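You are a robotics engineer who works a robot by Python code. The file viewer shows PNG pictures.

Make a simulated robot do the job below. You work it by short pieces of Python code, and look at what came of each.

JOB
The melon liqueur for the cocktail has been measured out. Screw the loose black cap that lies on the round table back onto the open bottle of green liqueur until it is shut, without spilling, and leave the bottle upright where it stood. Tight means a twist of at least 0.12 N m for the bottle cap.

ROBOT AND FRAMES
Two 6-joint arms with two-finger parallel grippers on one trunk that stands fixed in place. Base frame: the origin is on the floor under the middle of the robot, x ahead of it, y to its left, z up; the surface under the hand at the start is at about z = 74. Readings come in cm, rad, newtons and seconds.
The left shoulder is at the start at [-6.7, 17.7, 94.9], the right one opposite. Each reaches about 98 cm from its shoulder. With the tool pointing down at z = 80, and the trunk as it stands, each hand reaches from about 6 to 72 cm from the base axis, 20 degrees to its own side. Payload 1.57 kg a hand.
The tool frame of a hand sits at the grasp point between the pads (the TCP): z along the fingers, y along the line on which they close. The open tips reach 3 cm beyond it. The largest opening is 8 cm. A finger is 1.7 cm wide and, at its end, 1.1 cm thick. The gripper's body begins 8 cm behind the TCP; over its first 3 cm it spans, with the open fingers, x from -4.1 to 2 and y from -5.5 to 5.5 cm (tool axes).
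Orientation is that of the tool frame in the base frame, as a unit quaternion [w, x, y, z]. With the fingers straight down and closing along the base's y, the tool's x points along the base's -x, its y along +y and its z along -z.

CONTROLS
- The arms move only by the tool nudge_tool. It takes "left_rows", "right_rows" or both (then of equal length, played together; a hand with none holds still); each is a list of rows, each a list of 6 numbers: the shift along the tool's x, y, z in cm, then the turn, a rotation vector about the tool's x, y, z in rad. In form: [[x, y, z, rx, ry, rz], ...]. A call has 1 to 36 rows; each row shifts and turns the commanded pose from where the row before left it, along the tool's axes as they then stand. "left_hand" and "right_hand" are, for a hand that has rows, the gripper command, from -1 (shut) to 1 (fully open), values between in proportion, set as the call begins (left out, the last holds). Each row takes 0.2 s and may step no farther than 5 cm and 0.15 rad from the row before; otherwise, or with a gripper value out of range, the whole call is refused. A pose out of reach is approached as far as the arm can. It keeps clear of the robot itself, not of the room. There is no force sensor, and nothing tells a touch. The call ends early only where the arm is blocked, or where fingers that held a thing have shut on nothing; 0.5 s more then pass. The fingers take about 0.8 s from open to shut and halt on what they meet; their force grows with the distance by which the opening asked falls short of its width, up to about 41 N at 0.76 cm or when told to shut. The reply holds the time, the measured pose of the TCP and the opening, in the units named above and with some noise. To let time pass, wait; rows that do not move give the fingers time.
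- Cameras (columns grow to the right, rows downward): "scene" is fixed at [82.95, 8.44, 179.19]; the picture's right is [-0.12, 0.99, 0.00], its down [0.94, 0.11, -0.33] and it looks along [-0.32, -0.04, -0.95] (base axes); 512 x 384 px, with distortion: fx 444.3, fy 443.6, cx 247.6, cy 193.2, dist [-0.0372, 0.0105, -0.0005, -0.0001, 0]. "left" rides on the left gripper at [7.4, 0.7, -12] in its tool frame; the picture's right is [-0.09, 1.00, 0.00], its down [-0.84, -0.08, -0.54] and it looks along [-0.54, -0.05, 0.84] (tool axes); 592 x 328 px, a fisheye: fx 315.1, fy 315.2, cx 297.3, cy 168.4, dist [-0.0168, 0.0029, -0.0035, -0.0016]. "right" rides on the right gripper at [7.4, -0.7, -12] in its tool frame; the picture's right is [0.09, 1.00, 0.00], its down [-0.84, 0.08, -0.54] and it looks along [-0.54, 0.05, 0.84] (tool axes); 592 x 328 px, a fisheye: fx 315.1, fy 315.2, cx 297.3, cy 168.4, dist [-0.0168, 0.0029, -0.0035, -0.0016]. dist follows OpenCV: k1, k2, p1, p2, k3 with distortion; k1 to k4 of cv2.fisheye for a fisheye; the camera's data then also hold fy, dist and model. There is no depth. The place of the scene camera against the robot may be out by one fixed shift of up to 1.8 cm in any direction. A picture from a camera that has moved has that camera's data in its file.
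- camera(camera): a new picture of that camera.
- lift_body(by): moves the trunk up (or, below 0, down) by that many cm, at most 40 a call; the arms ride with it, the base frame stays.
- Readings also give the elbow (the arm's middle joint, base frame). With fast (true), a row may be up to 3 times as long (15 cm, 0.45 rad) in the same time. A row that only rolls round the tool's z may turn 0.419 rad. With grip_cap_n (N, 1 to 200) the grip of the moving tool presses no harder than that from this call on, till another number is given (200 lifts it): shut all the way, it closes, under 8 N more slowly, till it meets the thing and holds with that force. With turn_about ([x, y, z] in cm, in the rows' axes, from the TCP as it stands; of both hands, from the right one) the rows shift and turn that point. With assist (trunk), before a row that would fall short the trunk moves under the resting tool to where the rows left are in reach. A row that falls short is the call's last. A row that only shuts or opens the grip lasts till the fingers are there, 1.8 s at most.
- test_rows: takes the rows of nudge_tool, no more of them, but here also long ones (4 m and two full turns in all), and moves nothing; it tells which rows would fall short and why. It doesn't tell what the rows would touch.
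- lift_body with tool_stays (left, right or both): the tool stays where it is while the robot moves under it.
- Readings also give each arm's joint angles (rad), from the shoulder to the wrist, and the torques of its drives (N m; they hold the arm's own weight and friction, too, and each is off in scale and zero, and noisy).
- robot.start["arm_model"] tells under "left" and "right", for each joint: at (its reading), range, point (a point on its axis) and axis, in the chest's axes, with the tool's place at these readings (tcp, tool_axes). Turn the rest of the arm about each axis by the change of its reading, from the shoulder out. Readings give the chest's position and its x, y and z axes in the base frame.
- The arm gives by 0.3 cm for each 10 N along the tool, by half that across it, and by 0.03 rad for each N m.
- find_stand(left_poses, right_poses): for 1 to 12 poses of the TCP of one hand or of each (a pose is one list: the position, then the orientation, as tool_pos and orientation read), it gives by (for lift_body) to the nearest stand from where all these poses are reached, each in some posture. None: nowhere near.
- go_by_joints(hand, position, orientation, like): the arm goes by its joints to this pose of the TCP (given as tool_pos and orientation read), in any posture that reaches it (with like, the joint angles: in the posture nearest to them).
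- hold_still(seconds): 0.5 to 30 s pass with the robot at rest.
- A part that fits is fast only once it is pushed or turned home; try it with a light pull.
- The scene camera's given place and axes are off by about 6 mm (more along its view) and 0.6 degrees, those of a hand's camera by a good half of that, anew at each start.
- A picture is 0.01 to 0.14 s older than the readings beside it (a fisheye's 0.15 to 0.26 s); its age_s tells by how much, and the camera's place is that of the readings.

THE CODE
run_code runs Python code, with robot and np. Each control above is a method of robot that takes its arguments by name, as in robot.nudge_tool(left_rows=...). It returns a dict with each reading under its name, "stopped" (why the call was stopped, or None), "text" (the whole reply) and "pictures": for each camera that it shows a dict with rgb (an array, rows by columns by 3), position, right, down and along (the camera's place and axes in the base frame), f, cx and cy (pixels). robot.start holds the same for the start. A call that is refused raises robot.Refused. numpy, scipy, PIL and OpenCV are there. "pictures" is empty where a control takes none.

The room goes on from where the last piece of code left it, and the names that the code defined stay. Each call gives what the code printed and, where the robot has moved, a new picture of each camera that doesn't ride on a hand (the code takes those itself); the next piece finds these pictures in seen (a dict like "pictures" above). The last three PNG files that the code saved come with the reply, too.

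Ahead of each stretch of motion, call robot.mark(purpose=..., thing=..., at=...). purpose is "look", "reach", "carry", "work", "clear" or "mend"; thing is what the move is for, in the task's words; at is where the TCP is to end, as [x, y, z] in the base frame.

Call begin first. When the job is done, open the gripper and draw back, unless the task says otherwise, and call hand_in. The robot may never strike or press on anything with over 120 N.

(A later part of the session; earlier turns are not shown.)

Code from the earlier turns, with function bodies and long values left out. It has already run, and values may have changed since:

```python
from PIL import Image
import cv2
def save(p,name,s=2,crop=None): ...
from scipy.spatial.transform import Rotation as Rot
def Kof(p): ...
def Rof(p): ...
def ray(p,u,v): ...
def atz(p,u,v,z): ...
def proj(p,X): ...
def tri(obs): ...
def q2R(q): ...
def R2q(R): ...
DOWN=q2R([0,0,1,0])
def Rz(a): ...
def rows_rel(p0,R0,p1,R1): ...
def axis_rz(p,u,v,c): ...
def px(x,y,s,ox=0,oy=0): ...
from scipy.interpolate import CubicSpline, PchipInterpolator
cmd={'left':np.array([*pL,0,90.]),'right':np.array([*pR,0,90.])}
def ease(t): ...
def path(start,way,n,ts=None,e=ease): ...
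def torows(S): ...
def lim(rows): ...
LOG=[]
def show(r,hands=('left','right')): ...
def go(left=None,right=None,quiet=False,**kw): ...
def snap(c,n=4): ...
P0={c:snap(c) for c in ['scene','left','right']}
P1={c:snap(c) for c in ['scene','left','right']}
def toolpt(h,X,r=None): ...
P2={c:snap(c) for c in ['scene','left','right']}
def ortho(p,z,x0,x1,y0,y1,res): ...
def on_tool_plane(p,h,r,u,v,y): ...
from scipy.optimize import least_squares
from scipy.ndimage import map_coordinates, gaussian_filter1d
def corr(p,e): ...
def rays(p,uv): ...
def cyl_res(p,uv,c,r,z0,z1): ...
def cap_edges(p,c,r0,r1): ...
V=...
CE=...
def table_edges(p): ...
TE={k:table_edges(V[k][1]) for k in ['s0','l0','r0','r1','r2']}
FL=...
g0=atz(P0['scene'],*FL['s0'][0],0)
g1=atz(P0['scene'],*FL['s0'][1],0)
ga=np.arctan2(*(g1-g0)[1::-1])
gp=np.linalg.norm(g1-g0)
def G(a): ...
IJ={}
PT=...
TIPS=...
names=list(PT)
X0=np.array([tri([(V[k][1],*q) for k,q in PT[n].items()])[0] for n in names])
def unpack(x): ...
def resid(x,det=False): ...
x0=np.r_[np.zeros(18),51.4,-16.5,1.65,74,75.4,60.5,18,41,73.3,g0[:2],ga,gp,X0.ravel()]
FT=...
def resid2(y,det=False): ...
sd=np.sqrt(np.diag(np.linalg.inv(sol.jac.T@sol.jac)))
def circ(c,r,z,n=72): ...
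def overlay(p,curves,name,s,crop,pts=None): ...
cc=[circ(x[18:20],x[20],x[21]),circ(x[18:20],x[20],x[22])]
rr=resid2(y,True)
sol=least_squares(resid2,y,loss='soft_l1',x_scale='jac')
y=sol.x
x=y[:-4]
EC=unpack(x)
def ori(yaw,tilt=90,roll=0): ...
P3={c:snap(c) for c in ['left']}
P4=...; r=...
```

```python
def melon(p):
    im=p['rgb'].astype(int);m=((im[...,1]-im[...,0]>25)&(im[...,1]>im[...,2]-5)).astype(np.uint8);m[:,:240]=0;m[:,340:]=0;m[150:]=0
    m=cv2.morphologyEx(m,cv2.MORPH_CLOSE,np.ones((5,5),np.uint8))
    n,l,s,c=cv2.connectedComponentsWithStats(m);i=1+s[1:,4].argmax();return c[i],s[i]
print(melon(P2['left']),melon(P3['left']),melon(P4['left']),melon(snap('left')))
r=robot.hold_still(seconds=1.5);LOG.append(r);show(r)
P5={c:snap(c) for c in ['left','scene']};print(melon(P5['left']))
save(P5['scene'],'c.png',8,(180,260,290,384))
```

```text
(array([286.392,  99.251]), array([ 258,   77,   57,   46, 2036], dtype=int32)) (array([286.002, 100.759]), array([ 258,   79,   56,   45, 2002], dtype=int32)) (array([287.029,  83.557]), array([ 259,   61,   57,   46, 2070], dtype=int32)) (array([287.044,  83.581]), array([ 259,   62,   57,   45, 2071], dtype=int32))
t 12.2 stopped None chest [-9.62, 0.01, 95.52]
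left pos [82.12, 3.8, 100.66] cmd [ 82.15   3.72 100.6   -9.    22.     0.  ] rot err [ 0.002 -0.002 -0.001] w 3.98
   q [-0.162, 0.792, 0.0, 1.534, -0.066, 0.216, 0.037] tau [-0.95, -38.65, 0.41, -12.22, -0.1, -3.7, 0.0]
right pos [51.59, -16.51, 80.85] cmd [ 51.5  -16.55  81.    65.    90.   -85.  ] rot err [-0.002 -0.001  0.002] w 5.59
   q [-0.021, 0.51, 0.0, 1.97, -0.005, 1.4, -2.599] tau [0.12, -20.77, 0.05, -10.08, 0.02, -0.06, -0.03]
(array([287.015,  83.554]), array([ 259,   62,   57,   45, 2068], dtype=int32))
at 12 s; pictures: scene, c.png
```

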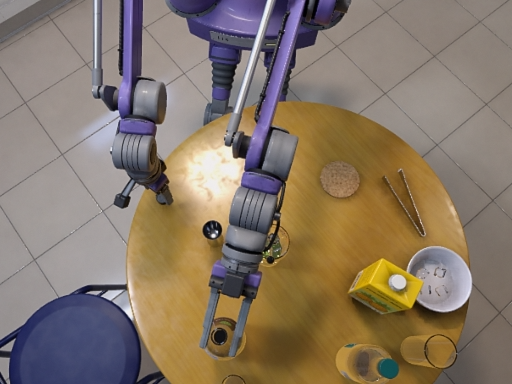

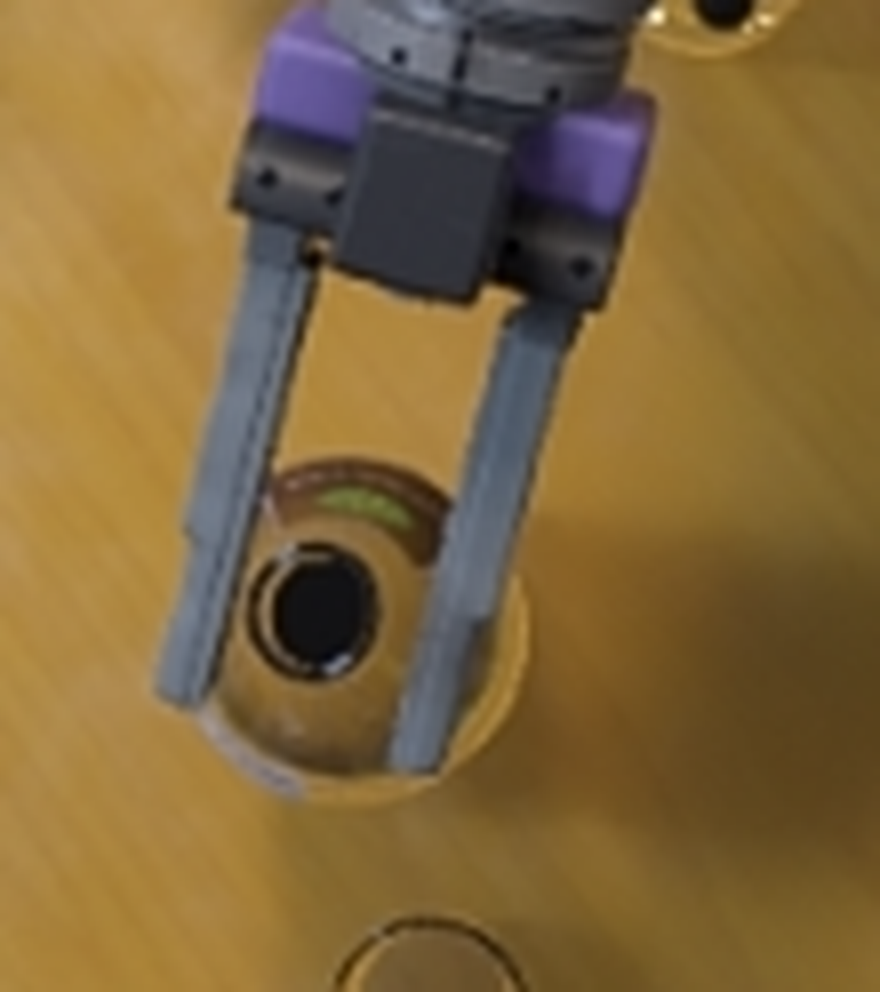

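```python
CAP=np.array([51.44,-16.41])
def dirv(yaw): return np.array([np.cos(np.radians(yaw)),np.sin(np.radians(yaw))])
def trap(a):
    def f(t):
        tt=np.linspace(0,1,1001);v=np.clip(np.minimum(tt,1-tt)/a,0,1);v=.5-.5*np.cos(np.pi*v);s=np.cumsum(v);s=(s-s[0])/(s[-1]-s[0]);return np.interp(t,tt,s)
    return f
def curve(W,n,e=ease):
    W=np.array(W,float);d=np.r_[0,np.cumsum(np.linalg.norm(np.diff(W[:,:3],axis=0),axis=1))]
    return CubicSpline(d/d[-1],W,bc_type='natural')(e(np.linspace(0,1,n+1)))
BW=[(74,-3.7,-15),(65,-9.8,-21),(60,-11,-23.3),(55.5,-9.8,-24.5),(50,-6.6,-26),(46,-4,-27)]
WL=[cmd['left']]+[[*(np.array(b[:2])-.48*dirv(b[2])),100.8,b[2],22,0] for b in BW];WL[-1][2]=100.5
SL=curve(WL,36)
SR=path(cmd['right'],[[*(CAP-6*dirv(65)),77,65,5,180]],36,e=trap(.085))
t=np.linspace(0,1,37)
SR[:,:2]=cmd['right'][:2]+np.outer(ease(np.clip(t/.6,0,1)),SR[-1,:2]-cmd['right'][:2]);SR[:,2]=81+(77-81)*ease(t)
print(lim(torows(SL)),lim(torows(SR)))
HP=np.array([[a,b,c] for a in(-.85,.85) for b in(-4.2,4.2) for c in(3,-2,-7)]+[[a,b,c] for a in(-4.1,2) for b in(-5.5,0,5.5) for c in(-8,-11)]+[[a,b,c] for a in(5,10) for b in(-3,2.5) for c in(-10,-14.5)]+[[a,b,c] for a in(-5,5) for b in(-5,5) for c in(-15,-26)])
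def hp(s,H=HP): return s[:3]+ori(*s[3:]).apply(H)
m=[]
for a,b in zip(SL,SR):
    c=a[:2]+.48*dirv(a[3]);H=hp(b);over=np.linalg.norm(H[:,:2]-[61.25,18.1],axis=1)<43
    m.append([np.linalg.norm(c-[60.05,-2.2])-6,np.linalg.norm(c-CAP)-5.5,np.linalg.norm(H[:,:2]-c,axis=1).min()-3.9,H[over,2].min()-74.2])
print(np.min(m,0))
print(robot.test_rows(left_rows=torows(SL),right_rows=torows(SR))['text'])
S3=np.vstack([SR[::2],[[*(CAP-1.7*dirv(65)),75.5,65,5,180],[*(CAP-1.7*dirv(65)),82,65,5,175],[48,-17,95,75,0,90],[46,-10,106,90,-5,0],[46,-5.7,102.3,90,-5,0],[46,-9,108,90,0,0],[46,-6,111,90,45,-45],[46,-4,110,90,90,-90],[46,-4,105,90,90,-92],[46,-4,105,90,90,20],[46,-4,105,90,90,130],[46,-4,105,90,90,242]]])
print(robot.test_rows(right_rows=torows(S3))['text'])
print('chair back',tri([(P0['right'],*px(212,440,2)),(P0['left'],*px(146,490,2))]))
```

```text
(np.float64(1.91), np.float64(0.018)) (np.float64(0.45), np.float64(0.147))
[ 2.759  2.223  5.05  -1.598]
every row is in reach
every row is in reach
chair back (array([ 99.48, -69.27,  73.43]), [0.49, 0.49])
at 12 s; pictures: scene
```

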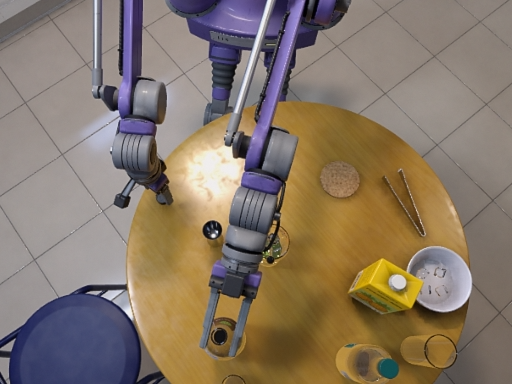

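```python
SR[:,2]=PchipInterpolator([0,.55,.75,1],[81,82.5,81.8,77.2])(t)
m=[]
for a,b in zip(SL,SR):
    c=a[:2]+.48*dirv(a[3]);H=hp(b);over=np.linalg.norm(H[:,:2]-[61.25,18.1],axis=1)<43
    m.append([np.linalg.norm(c-[60.05,-2.2])-6,np.linalg.norm(c-CAP)-5.5,np.linalg.norm(H[:,:2]-c,axis=1).min()-3.9,H[over,2].min()-74.2])
print(np.min(m,0),lim(torows(SR)))
assert np.min(m)>1.5
robot.mark(purpose='carry',thing='bottle of green liqueur to within reach of the other hand, which swings round to the cap',at=[float(a) for a in SL[-1,:3]])
r=go(SL,SR)
P6={c:snap(c) for c in ['left','right','scene']};print(melon(P6['left']))
save(P6['left'],'a.png',2);save(P6['right'],'b.png',3)
```

```text
[2.759 2.223 5.05  1.892] (np.float64(0.73), np.float64(0.147))
t 19.8 stopped None chest [-9.67, 0.0, 95.52]
left pos [45.43, -3.87, 100.58] cmd [ 45.572  -3.782 100.5   -27.     22.      0.   ] rot err [ 0.     0.002 -0.001] w 2.83
   q [-0.372, -0.14, 0.0, 2.047, 0.325, 0.246, -0.412] tau [-0.5, -12.75, 0.08, -8.48, -0.02, -1.9, -0.06]
right pos [49.06, -21.84, 77.13] cmd [ 48.904 -21.848  77.2    65.      5.    180.   ] rot err [-0.    -0.002  0.002] w 5.59
   q [0.463, 0.965, 0.0, 2.613, 1.555, 1.592, 1.414] tau [1.28, -21.63, 0.05, -5.61, 1.01, 0.2, -0.11]
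(array([278.715,  18.991]), array([ 256,    0,   48,   37, 1331], dtype=int32))
at 20 s; pictures: scene, a.png, b.png
```

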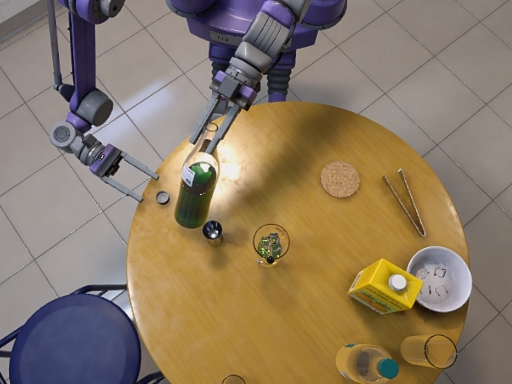

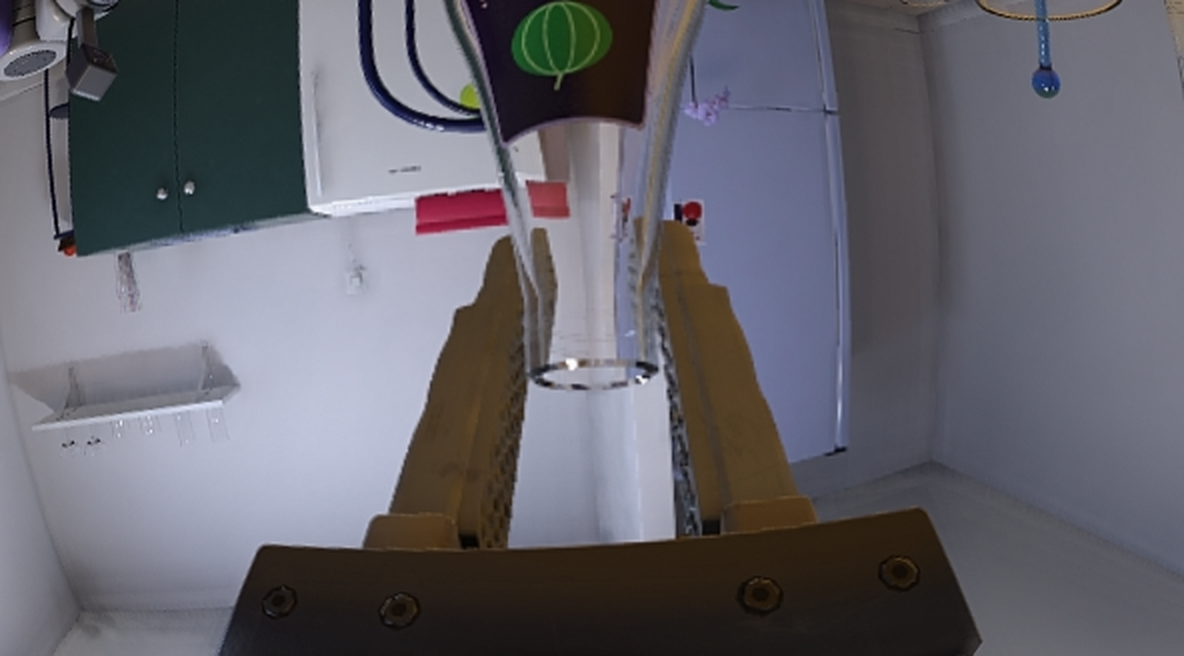

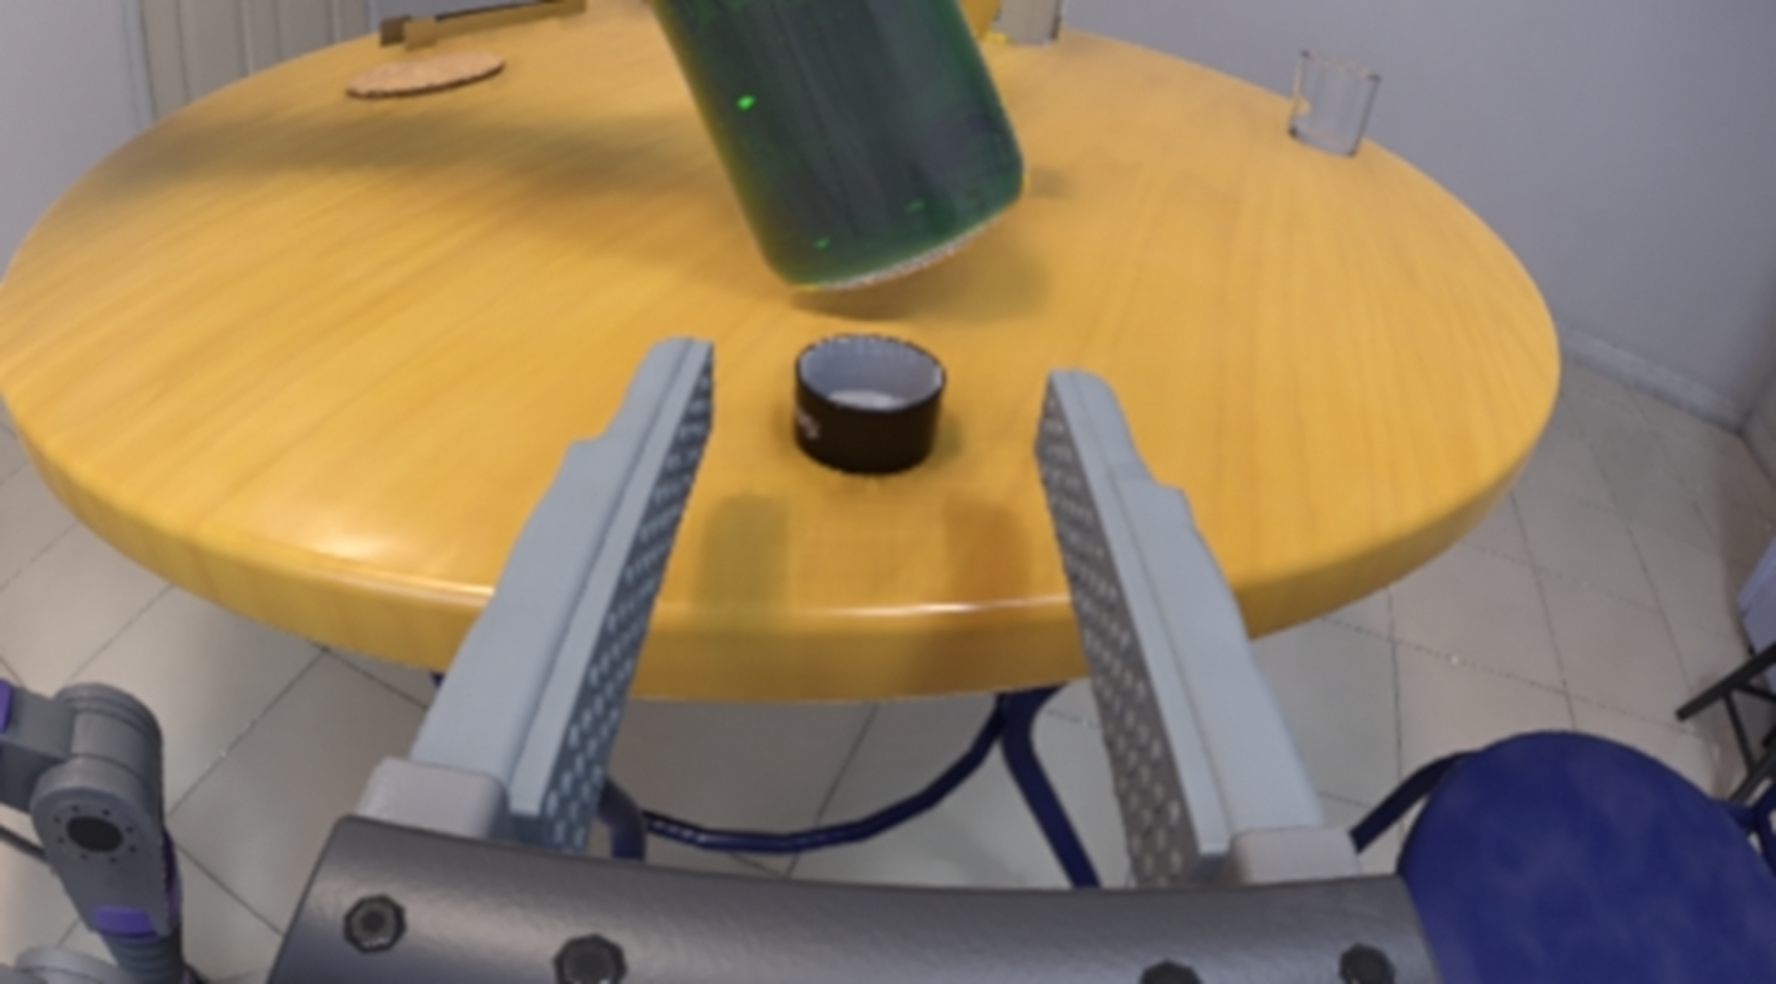

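```python
P6={c:snap(c,6) for c in ['left','right','scene']};print(melon(P6['left']))
C6={c:corr(P6[c],EC[c]) for c in P6}
save(P6['scene'],'a.png',7,(130,90,270,260));save(P6['left'],'b.png',8,(235,100,355,220));save(P6['right'],'c.png',6,(200,0,380,170))
```

```text
(array([278.471,  18.92 ]), array([ 256,    0,   48,   37, 1305], dtype=int32))
at 20 s; pictures: a.png, b.png, c.png
```

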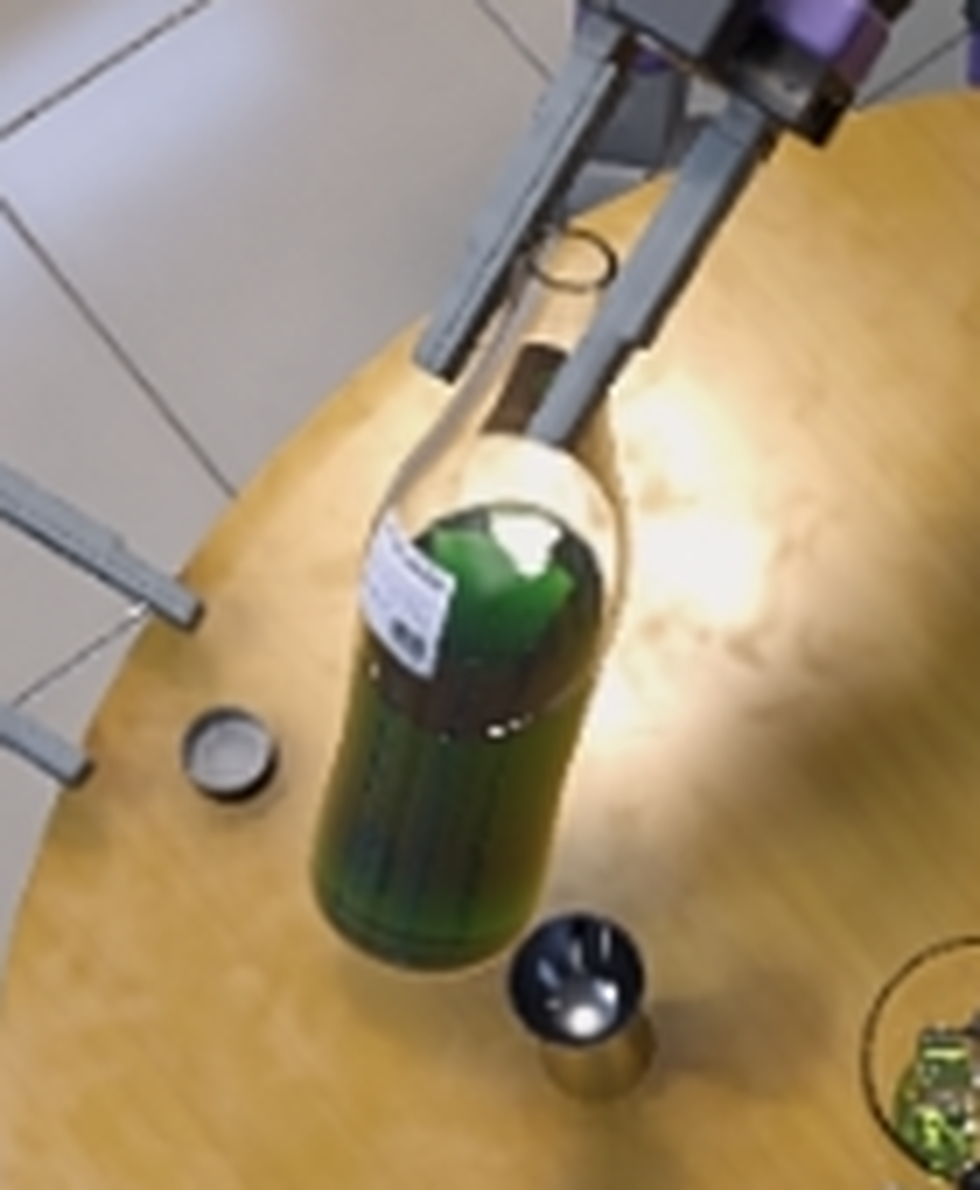

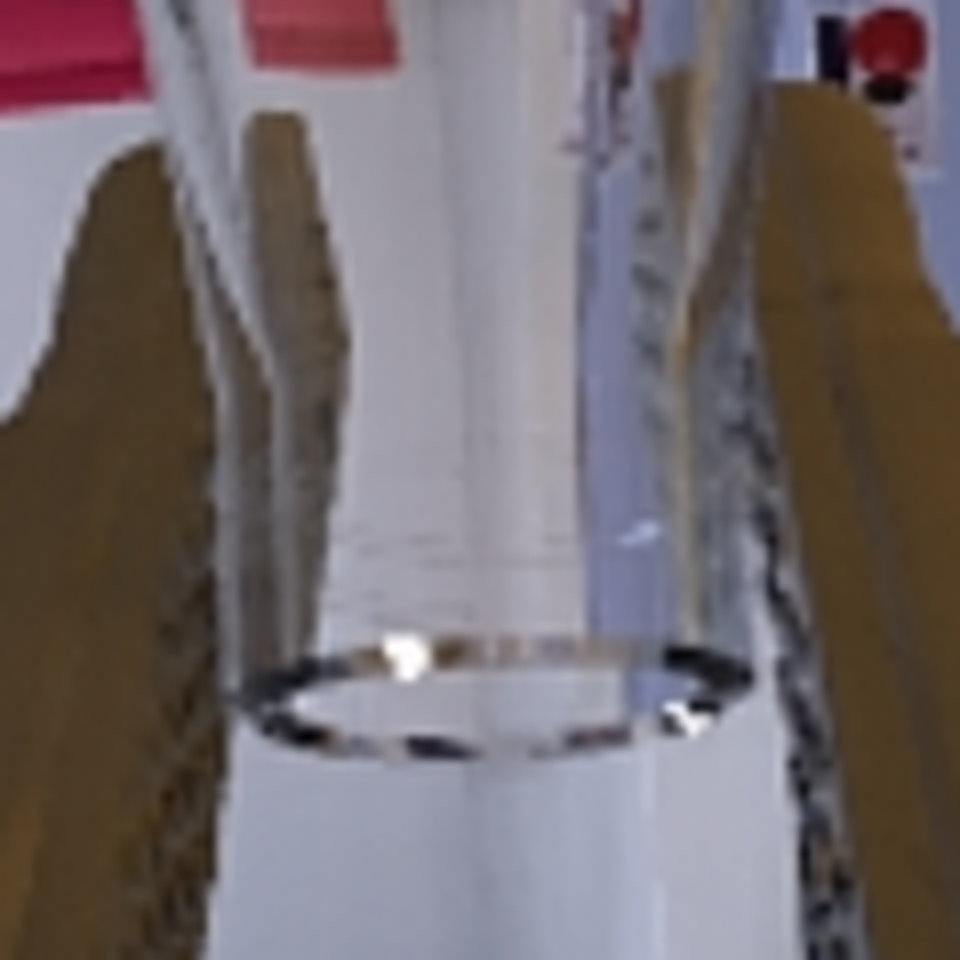

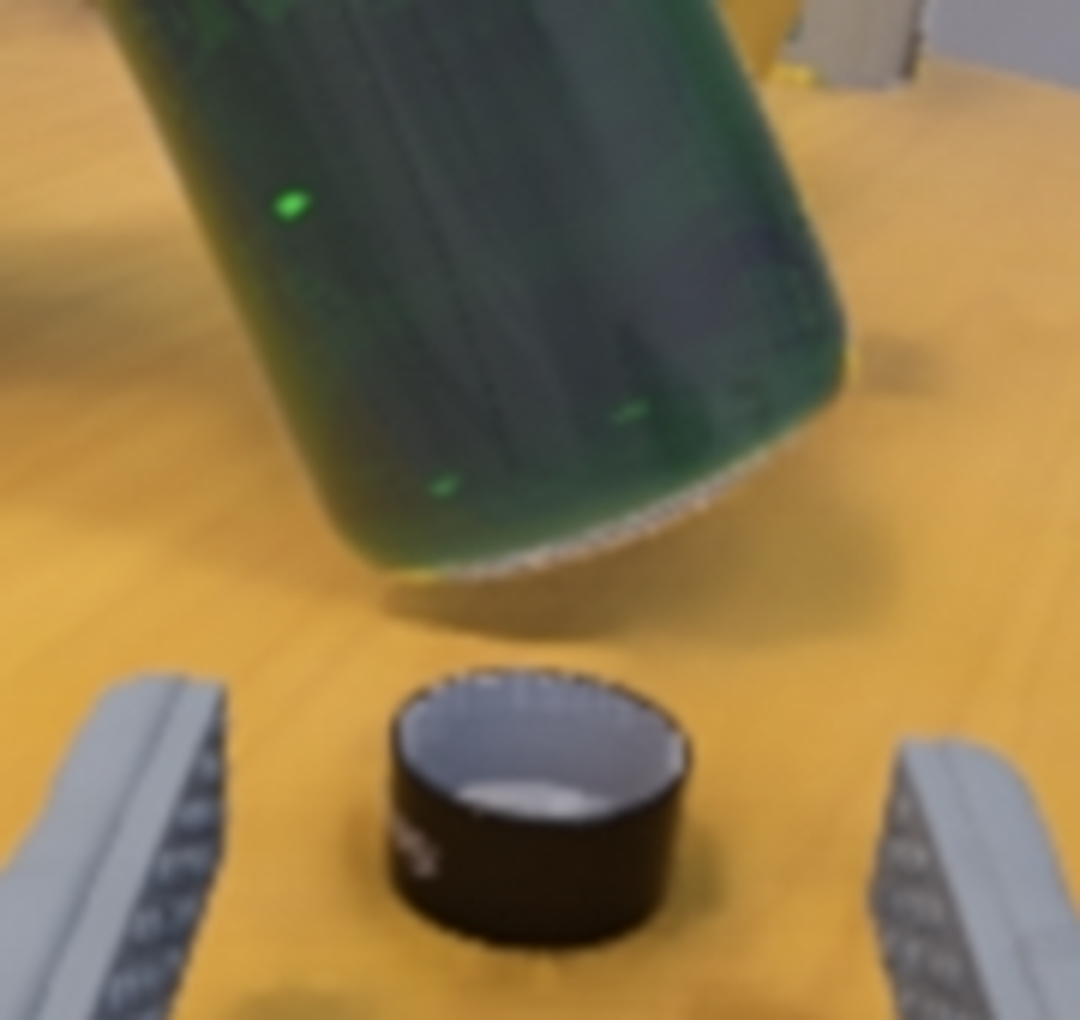

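```python
M,e=tri([(C6['scene'],*px(573,260,7,130,90)),(C6['left'],*px(492,692,8,235,100))]);print('mouth',M,e)
rl=LOG[-1];Rl=q2R(rl['left_orientation']);print('mouth in tool',Rl.inv().apply(M-rl['left_tool_pos']))
SIL=[('scene',[px(*q,7,130,90) for q in [(358,620),(338,740),(314,870),(616,630),(578,770),(543,890)]]),('right',[px(*q,6,200,0) for q in [(105,5),(212,250),(325,500),(722,5),(790,165),(845,310)]])]
def f(v):
    B=v[:3];a=(M-B)/np.linalg.norm(M-B);o_=[]
    for c,uv in SIL:
        o,d=rays(C6[c],uv);n=np.cross(d,a);n/=np.linalg.norm(n,axis=1)[:,None];o_+=list(np.abs(n@(B-o))-v[3])
    return o_+[np.linalg.norm(M-B)-29.1]
s=least_squares(f,[55,-8,75.3,3.9]);B=s.x[:3];a=(M-B)/np.linalg.norm(M-B)
print('base',s.x,s.fun,'tilt',np.degrees(np.arccos(a[2])),'dir',np.degrees(np.arctan2(-a[1],-a[0])))
dn=np.array([0,0,-1.]);dn-=a*(dn@a);dn/=np.linalg.norm(dn);print('heel',B+3.5*dn)
print('jigger',atz(C6['scene'],*px(577,980,7,130,90),83.3))
cc=[circ(CAP,1.62,74.2),circ(CAP,1.62,75.7)]
overlay(C6['right'],cc,'a.png',12,(255,100,325,170))
```

```text
mouth [ 44.06  -3.23 101.6 ] [0.01, 0.01]
mouth in tool [-0.376 -0.054 -1.784]
base [55.922 -8.667 75.59   3.894] [ 0.076 -0.002 -0.014  0.013  0.041 -0.013 -0.19  -0.013  0.133 -0.08
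  0.008  0.039  0.   ] tilt 26.64211636469645 dir -24.62168586740981
heel [53.079 -7.363 74.02 ]
jigger [60.096 -2.197 83.3  ]
at 20 s; pictures: a.png
```

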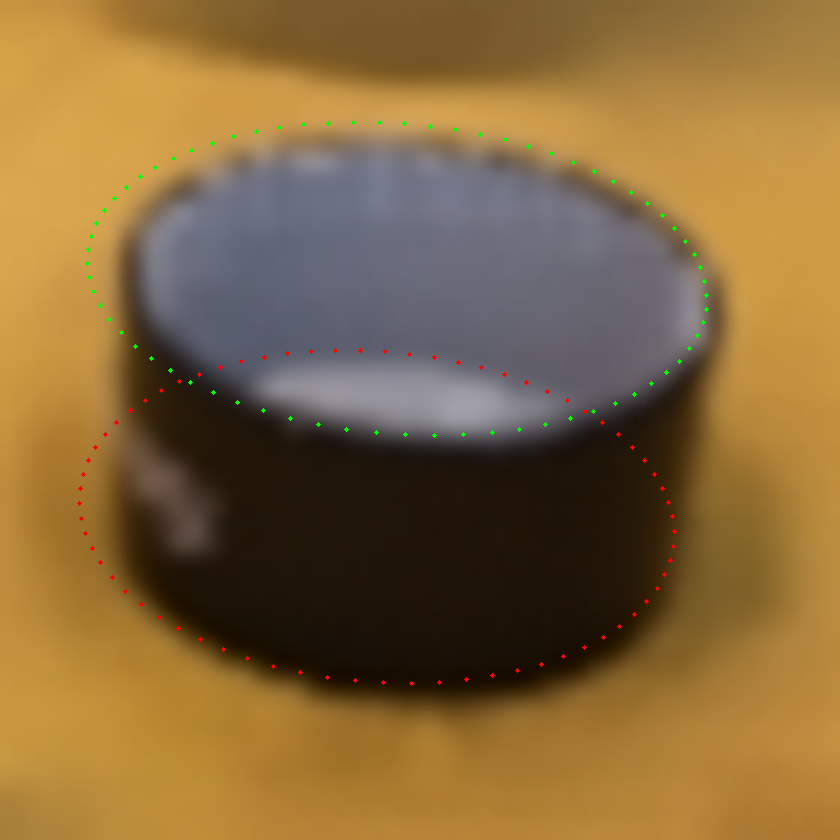

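```python
H=B+3.5*dn;ax=np.cross(a,[0,0,1]);ang=np.arcsin(np.linalg.norm(ax));ax/=np.linalg.norm(ax)
def tostate(p,R):
    e=R.as_euler('ZYZ',degrees=True);return np.r_[p,e[0],e[1]-90,e[2]]
SL=np.array([tostate(H+Rot.from_rotvec(ax*ang*s).apply(cmd['left'][:3]-H)+[0,0,.15*s],Rot.from_rotvec(ax*ang*s)*ori(*cmd['left'][3:])) for s in ease(np.linspace(0,1,19))])
print(SL[[0,9,-1]],lim(torows(SL)))
tr=robot.test_rows(left_rows=torows(SL))['text'];print(tr);assert 'every row' in tr
robot.mark(purpose='mend',thing='stand the bottle of green liqueur upright',at=[float(v) for v in SL[-1,:3]])
r=go(SL)
P7={c:snap(c,6) for c in ['left','right','scene']};C7={c:corr(P7[c],EC[c]) for c in P7}
save(P7['scene'],'a.png',7,(130,130,270,270));save(P7['left'],'b.png',3);save(P7['right'],'c.png',6,(200,0,380,170))
```

```text
[[ 45.572  -3.782 100.5   -27.     22.      0.   ]
 [ 51.322  -6.417 101.779 -27.324  35.308  -0.671]
 [ 57.169  -9.097 101.567 -27.958  48.611  -1.613]] (np.float64(1.12), np.float64(0.04))
every row is in reach
t 23.6 stopped None chest [-9.69, -0.04, 95.37]
left pos [56.92, -9.03, 101.65] cmd [ 57.169  -9.097 101.567 -27.958  48.611  -1.613] rot err [ 0.004 -0.002  0.   ] w 2.81
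   q [-0.408, 0.255, 0.0, 1.627, 0.002, 0.698, -0.084] tau [-0.95, -24.57, 0.15, -8.56, 0.02, -0.81, 0.13]
right pos [49.03, -21.84, 77.15] cmd [ 48.904 -21.848  77.2    65.      5.    180.   ] rot err [-0.004 -0.004  0.003] w 5.59
   q [0.463, 0.965, 0.0, 2.613, 1.553, 1.592, 1.412] tau [1.88, -21.43, 0.39, -5.57, 1.19, 0.08, -0.08]
at 24 s; pictures: scene, a.png, b.png, c.png
```

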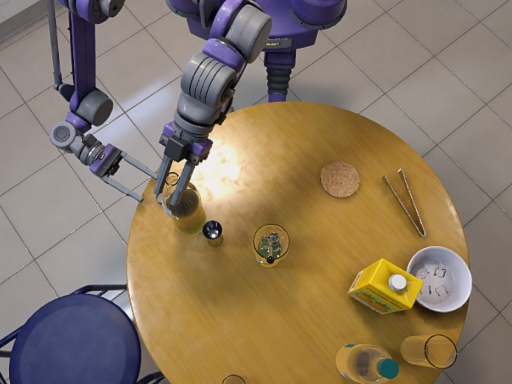

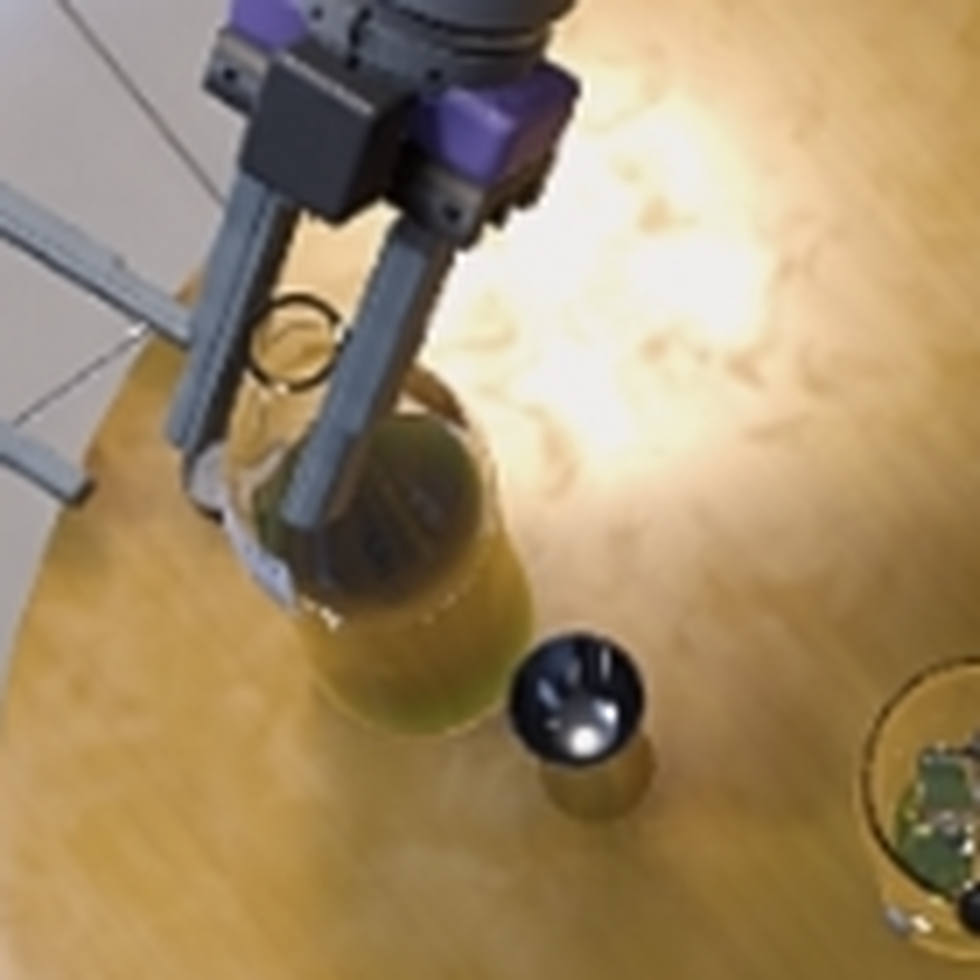

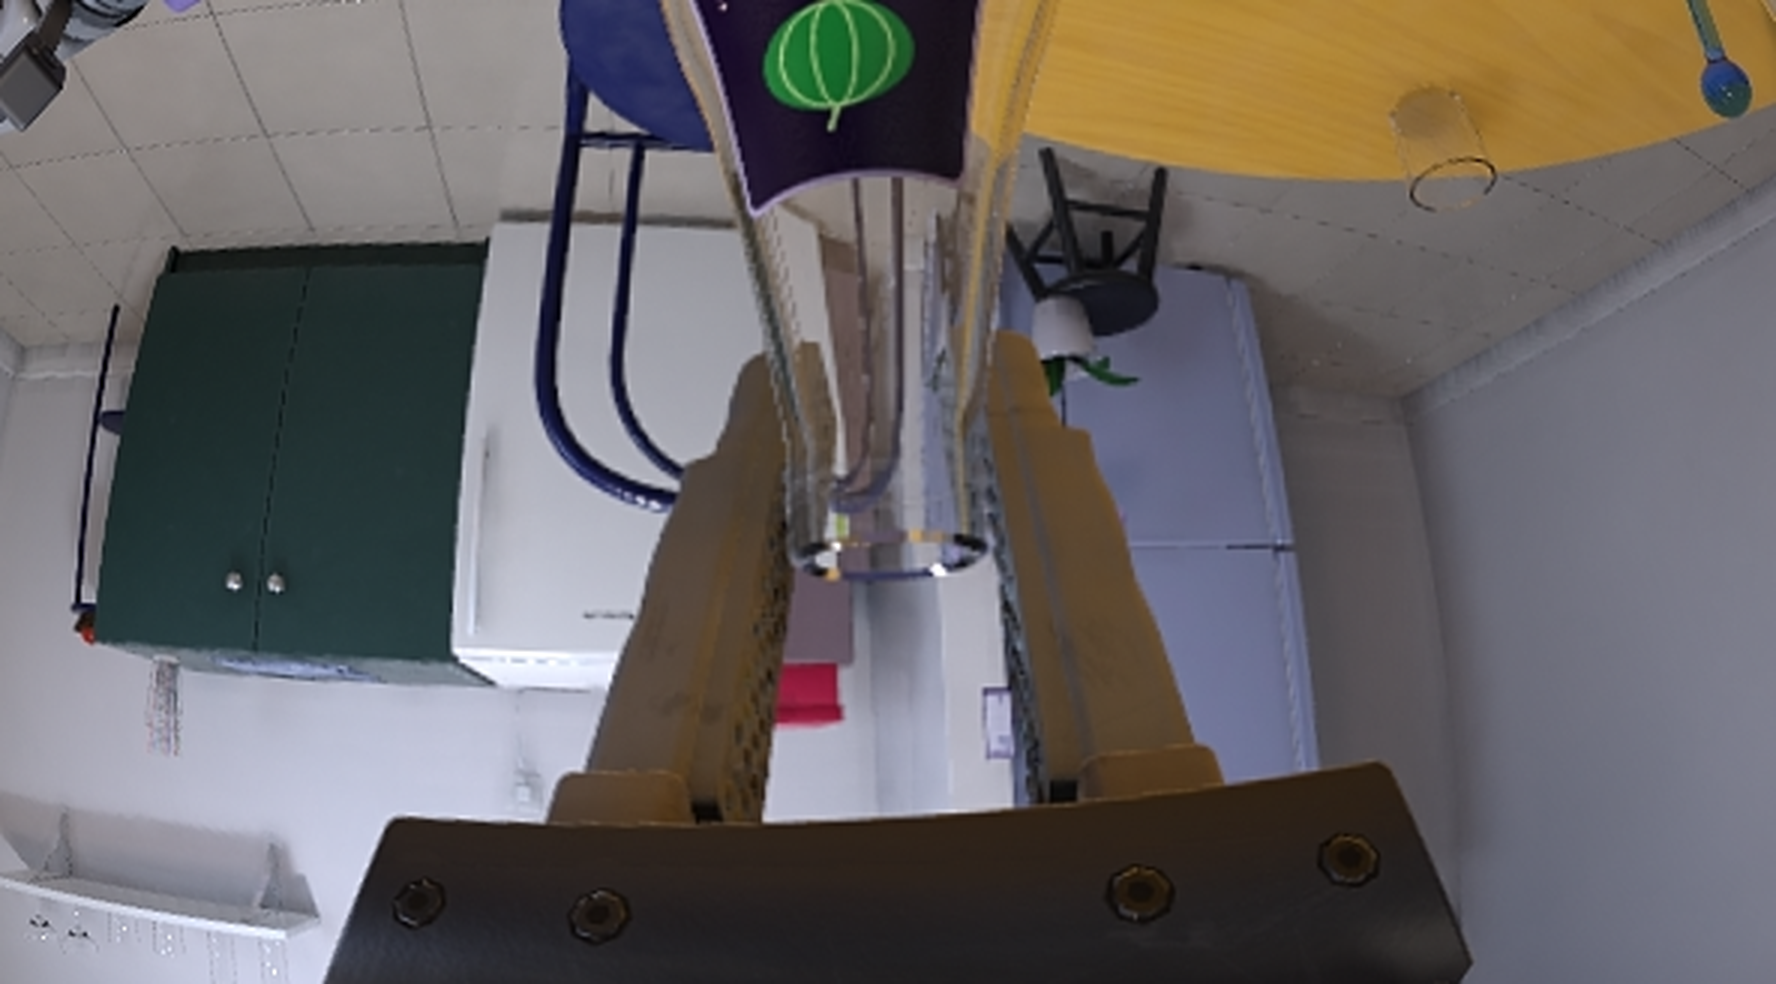

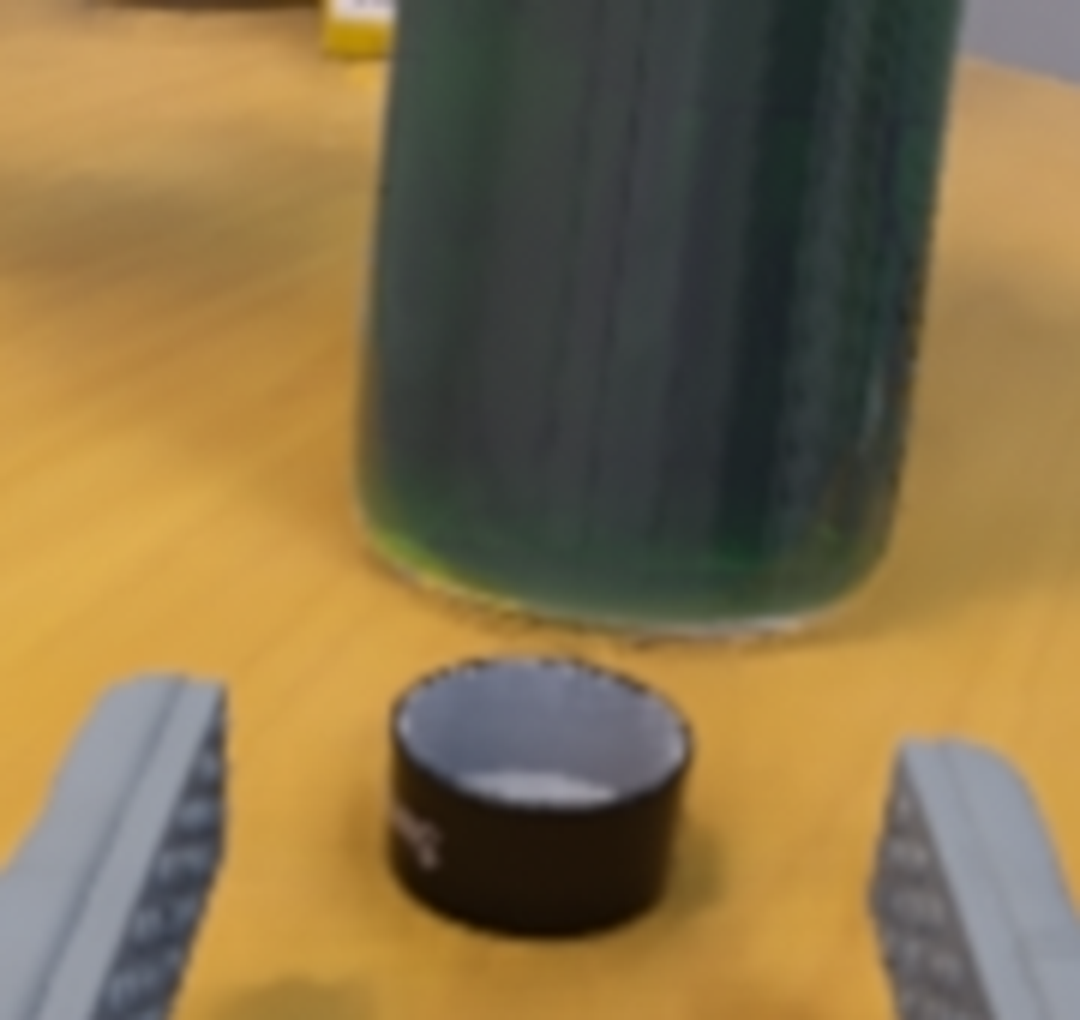

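```python
M,e=tri([(C7['scene'],*px(297,341,7,130,130)),(C7['left'],*px(890,556,3))]);print('mouth',M,e)
SIL=[('scene',[px(*q,7,130,130) for q in [(310,665),(528,600),(490,450)]]),('right',[px(*q,6,200,0) for q in [(395,5),(374,250),(354,480),(966,5),(930,270),(895,530)]])]
def f(v):
    B=v[:3];a=(M-B)/np.linalg.norm(M-B);o_=[]
    for c,uv in SIL:
        o,d=rays(C7[c],uv);n=np.cross(d,a);n/=np.linalg.norm(n,axis=1)[:,None];o_+=list(np.abs(n@(B-o))-v[3])
    return o_+[np.linalg.norm(M-B)-29.1]
s=least_squares(f,[55,-8,75.3,3.9]);B=s.x[:3];a=(M-B)/np.linalg.norm(M-B)
print('base',s.x,s.fun,'tilt',np.degrees(np.arccos(a[2])))
mx,my=M[:2]
for yaw in [90,80,70]:
  for zt in [110,108]:
    S3=np.array([cmd['right'],[*(CAP-1.7*dirv(65)),75.5,65,5,180],[*(CAP-4*dirv(65)),82,65,5,175],[51,-20,95,70,0,90],[mx,my-5,106,yaw,-5,0],[mx,my-1.7,102.3,yaw,-5,0],[mx,my-4,106,yaw,0,0],[mx-1,my-1,108,yaw,45,-45],[mx,my,zt,90,90,-88],[mx,my,105,90,90,-88],[mx,my,105,90,90,20],[mx,my,105,90,90,130],[mx,my,105,90,90,250]])
    print(yaw,zt,robot.test_rows(right_rows=torows(S3))['text'])
```

```text
mouth [ 56.07  -8.69 103.21] [0.01, 0.01]
base [56.241 -8.835 74.111  3.891] [ 0.014 -0.055  0.139 -0.14  -0.032  0.124 -0.107 -0.036  0.092 -0.   ] tilt 0.44191054059329565
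90 110 right hand would fall short: row 11, 12 (row 11: the arm would meet the other arm; short by 0.0 cm and 0.524 rad; another posture of the arm reaches the last pose; with assist the robot looks for a place from which the rows are in reach)
90 108 right hand would fall short: row 11, 12 (row 11: the arm would meet the other arm; short by 0.0 cm and 0.524 rad; another posture of the arm reaches the last pose; with assist the robot looks for a place from which the rows are in reach)
80 110 right hand would fall short: row 11, 12 (row 11: the arm would meet the other arm; short by 0.0 cm and 0.524 rad; another posture of the arm reaches the last pose; with assist the robot looks for a place from which the rows are in reach)
80 108 right hand would fall short: row 11, 12 (row 11: the arm would meet the other arm; short by 0.0 cm and 0.524 rad; another posture of the arm reaches the last pose; with assist the robot looks for a place from which the rows are in reach)
70 110 right hand would fall short: row 11, 12 (row 11: the arm would meet the other arm; short by 0.0 cm and 0.524 rad; another posture of the arm reaches the last pose; with assist the robot looks for a place from which the rows are in reach)
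70 108 right hand would fall short: row 11, 12 (row 11: the arm would meet the other arm; short by 0.0 cm and 0.524 rad; another posture of the arm reaches the last pose; with assist the robot looks for a place from which the rows are in reach)
at 24 s; pictures: scene
```

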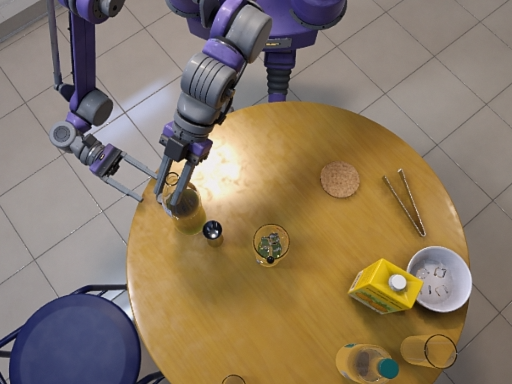

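```python
BC=np.array([56.2,-8.78])
SL=path(cmd['left'],[[*(BC-.5*dirv(-28)),98.7,-28,21,0]],9);SL=np.vstack([SL[:1]]*3+[SL])
g=CAP-1.7*dirv(65)
SR=path(cmd['right'],[[*(CAP-3.6*dirv(65)),75.85,65,5,180],[*g,75.5,65,5,180]],12)
tr=robot.test_rows(left_rows=torows(SL),right_rows=torows(SR))['text'];print(tr,lim(torows(SL)));assert 'every row' in tr
robot.mark(purpose='reach',thing='black cap (right hand); the left hand shifts down the bottle neck to steady it',at=[float(v) for v in SR[-1,:3]])
r=go(SL,SR,left_hand=0.65)
P8={c:snap(c,4) for c in ['left','right','scene']};C8={c:corr(P8[c],EC[c]) for c in P8}
save(P8['left'],'a.png',2);save(P8['right'],'b.png',2)
overlay(C8['right'],[circ(CAP,1.6,74.1),circ(CAP,1.6,75.6)],'c.png',7,(220,100,370,200))
```

```text
every row is in reach (np.float64(0.56), np.float64(0.084))
t 27.5 stopped None chest [-9.7, -0.03, 95.37]
left pos [55.74, -8.41, 98.49] cmd [ 55.759  -8.545  98.7   -28.     21.      0.   ] rot err [-0.002  0.     0.002] w 6.61
   q [-0.377, 0.201, 0.0, 2.058, 0.379, 0.232, -0.468] tau [-0.68, -20.69, 0.32, -7.47, 0.0, -0.76, -0.03]
right pos [50.92, -18.06, 75.37] cmd [ 50.722 -17.951  75.5    65.      5.    180.   ] rot err [-0.003 -0.002  0.005] w 5.59
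   q [0.382, 1.004, 0.0, 2.632, 1.553, 1.513, 1.414] tau [0.98, -22.52, -0.33, -5.4, 1.01, 0.06, -0.1]
at 27 s; pictures: scene, a.png, b.png, c.png
```

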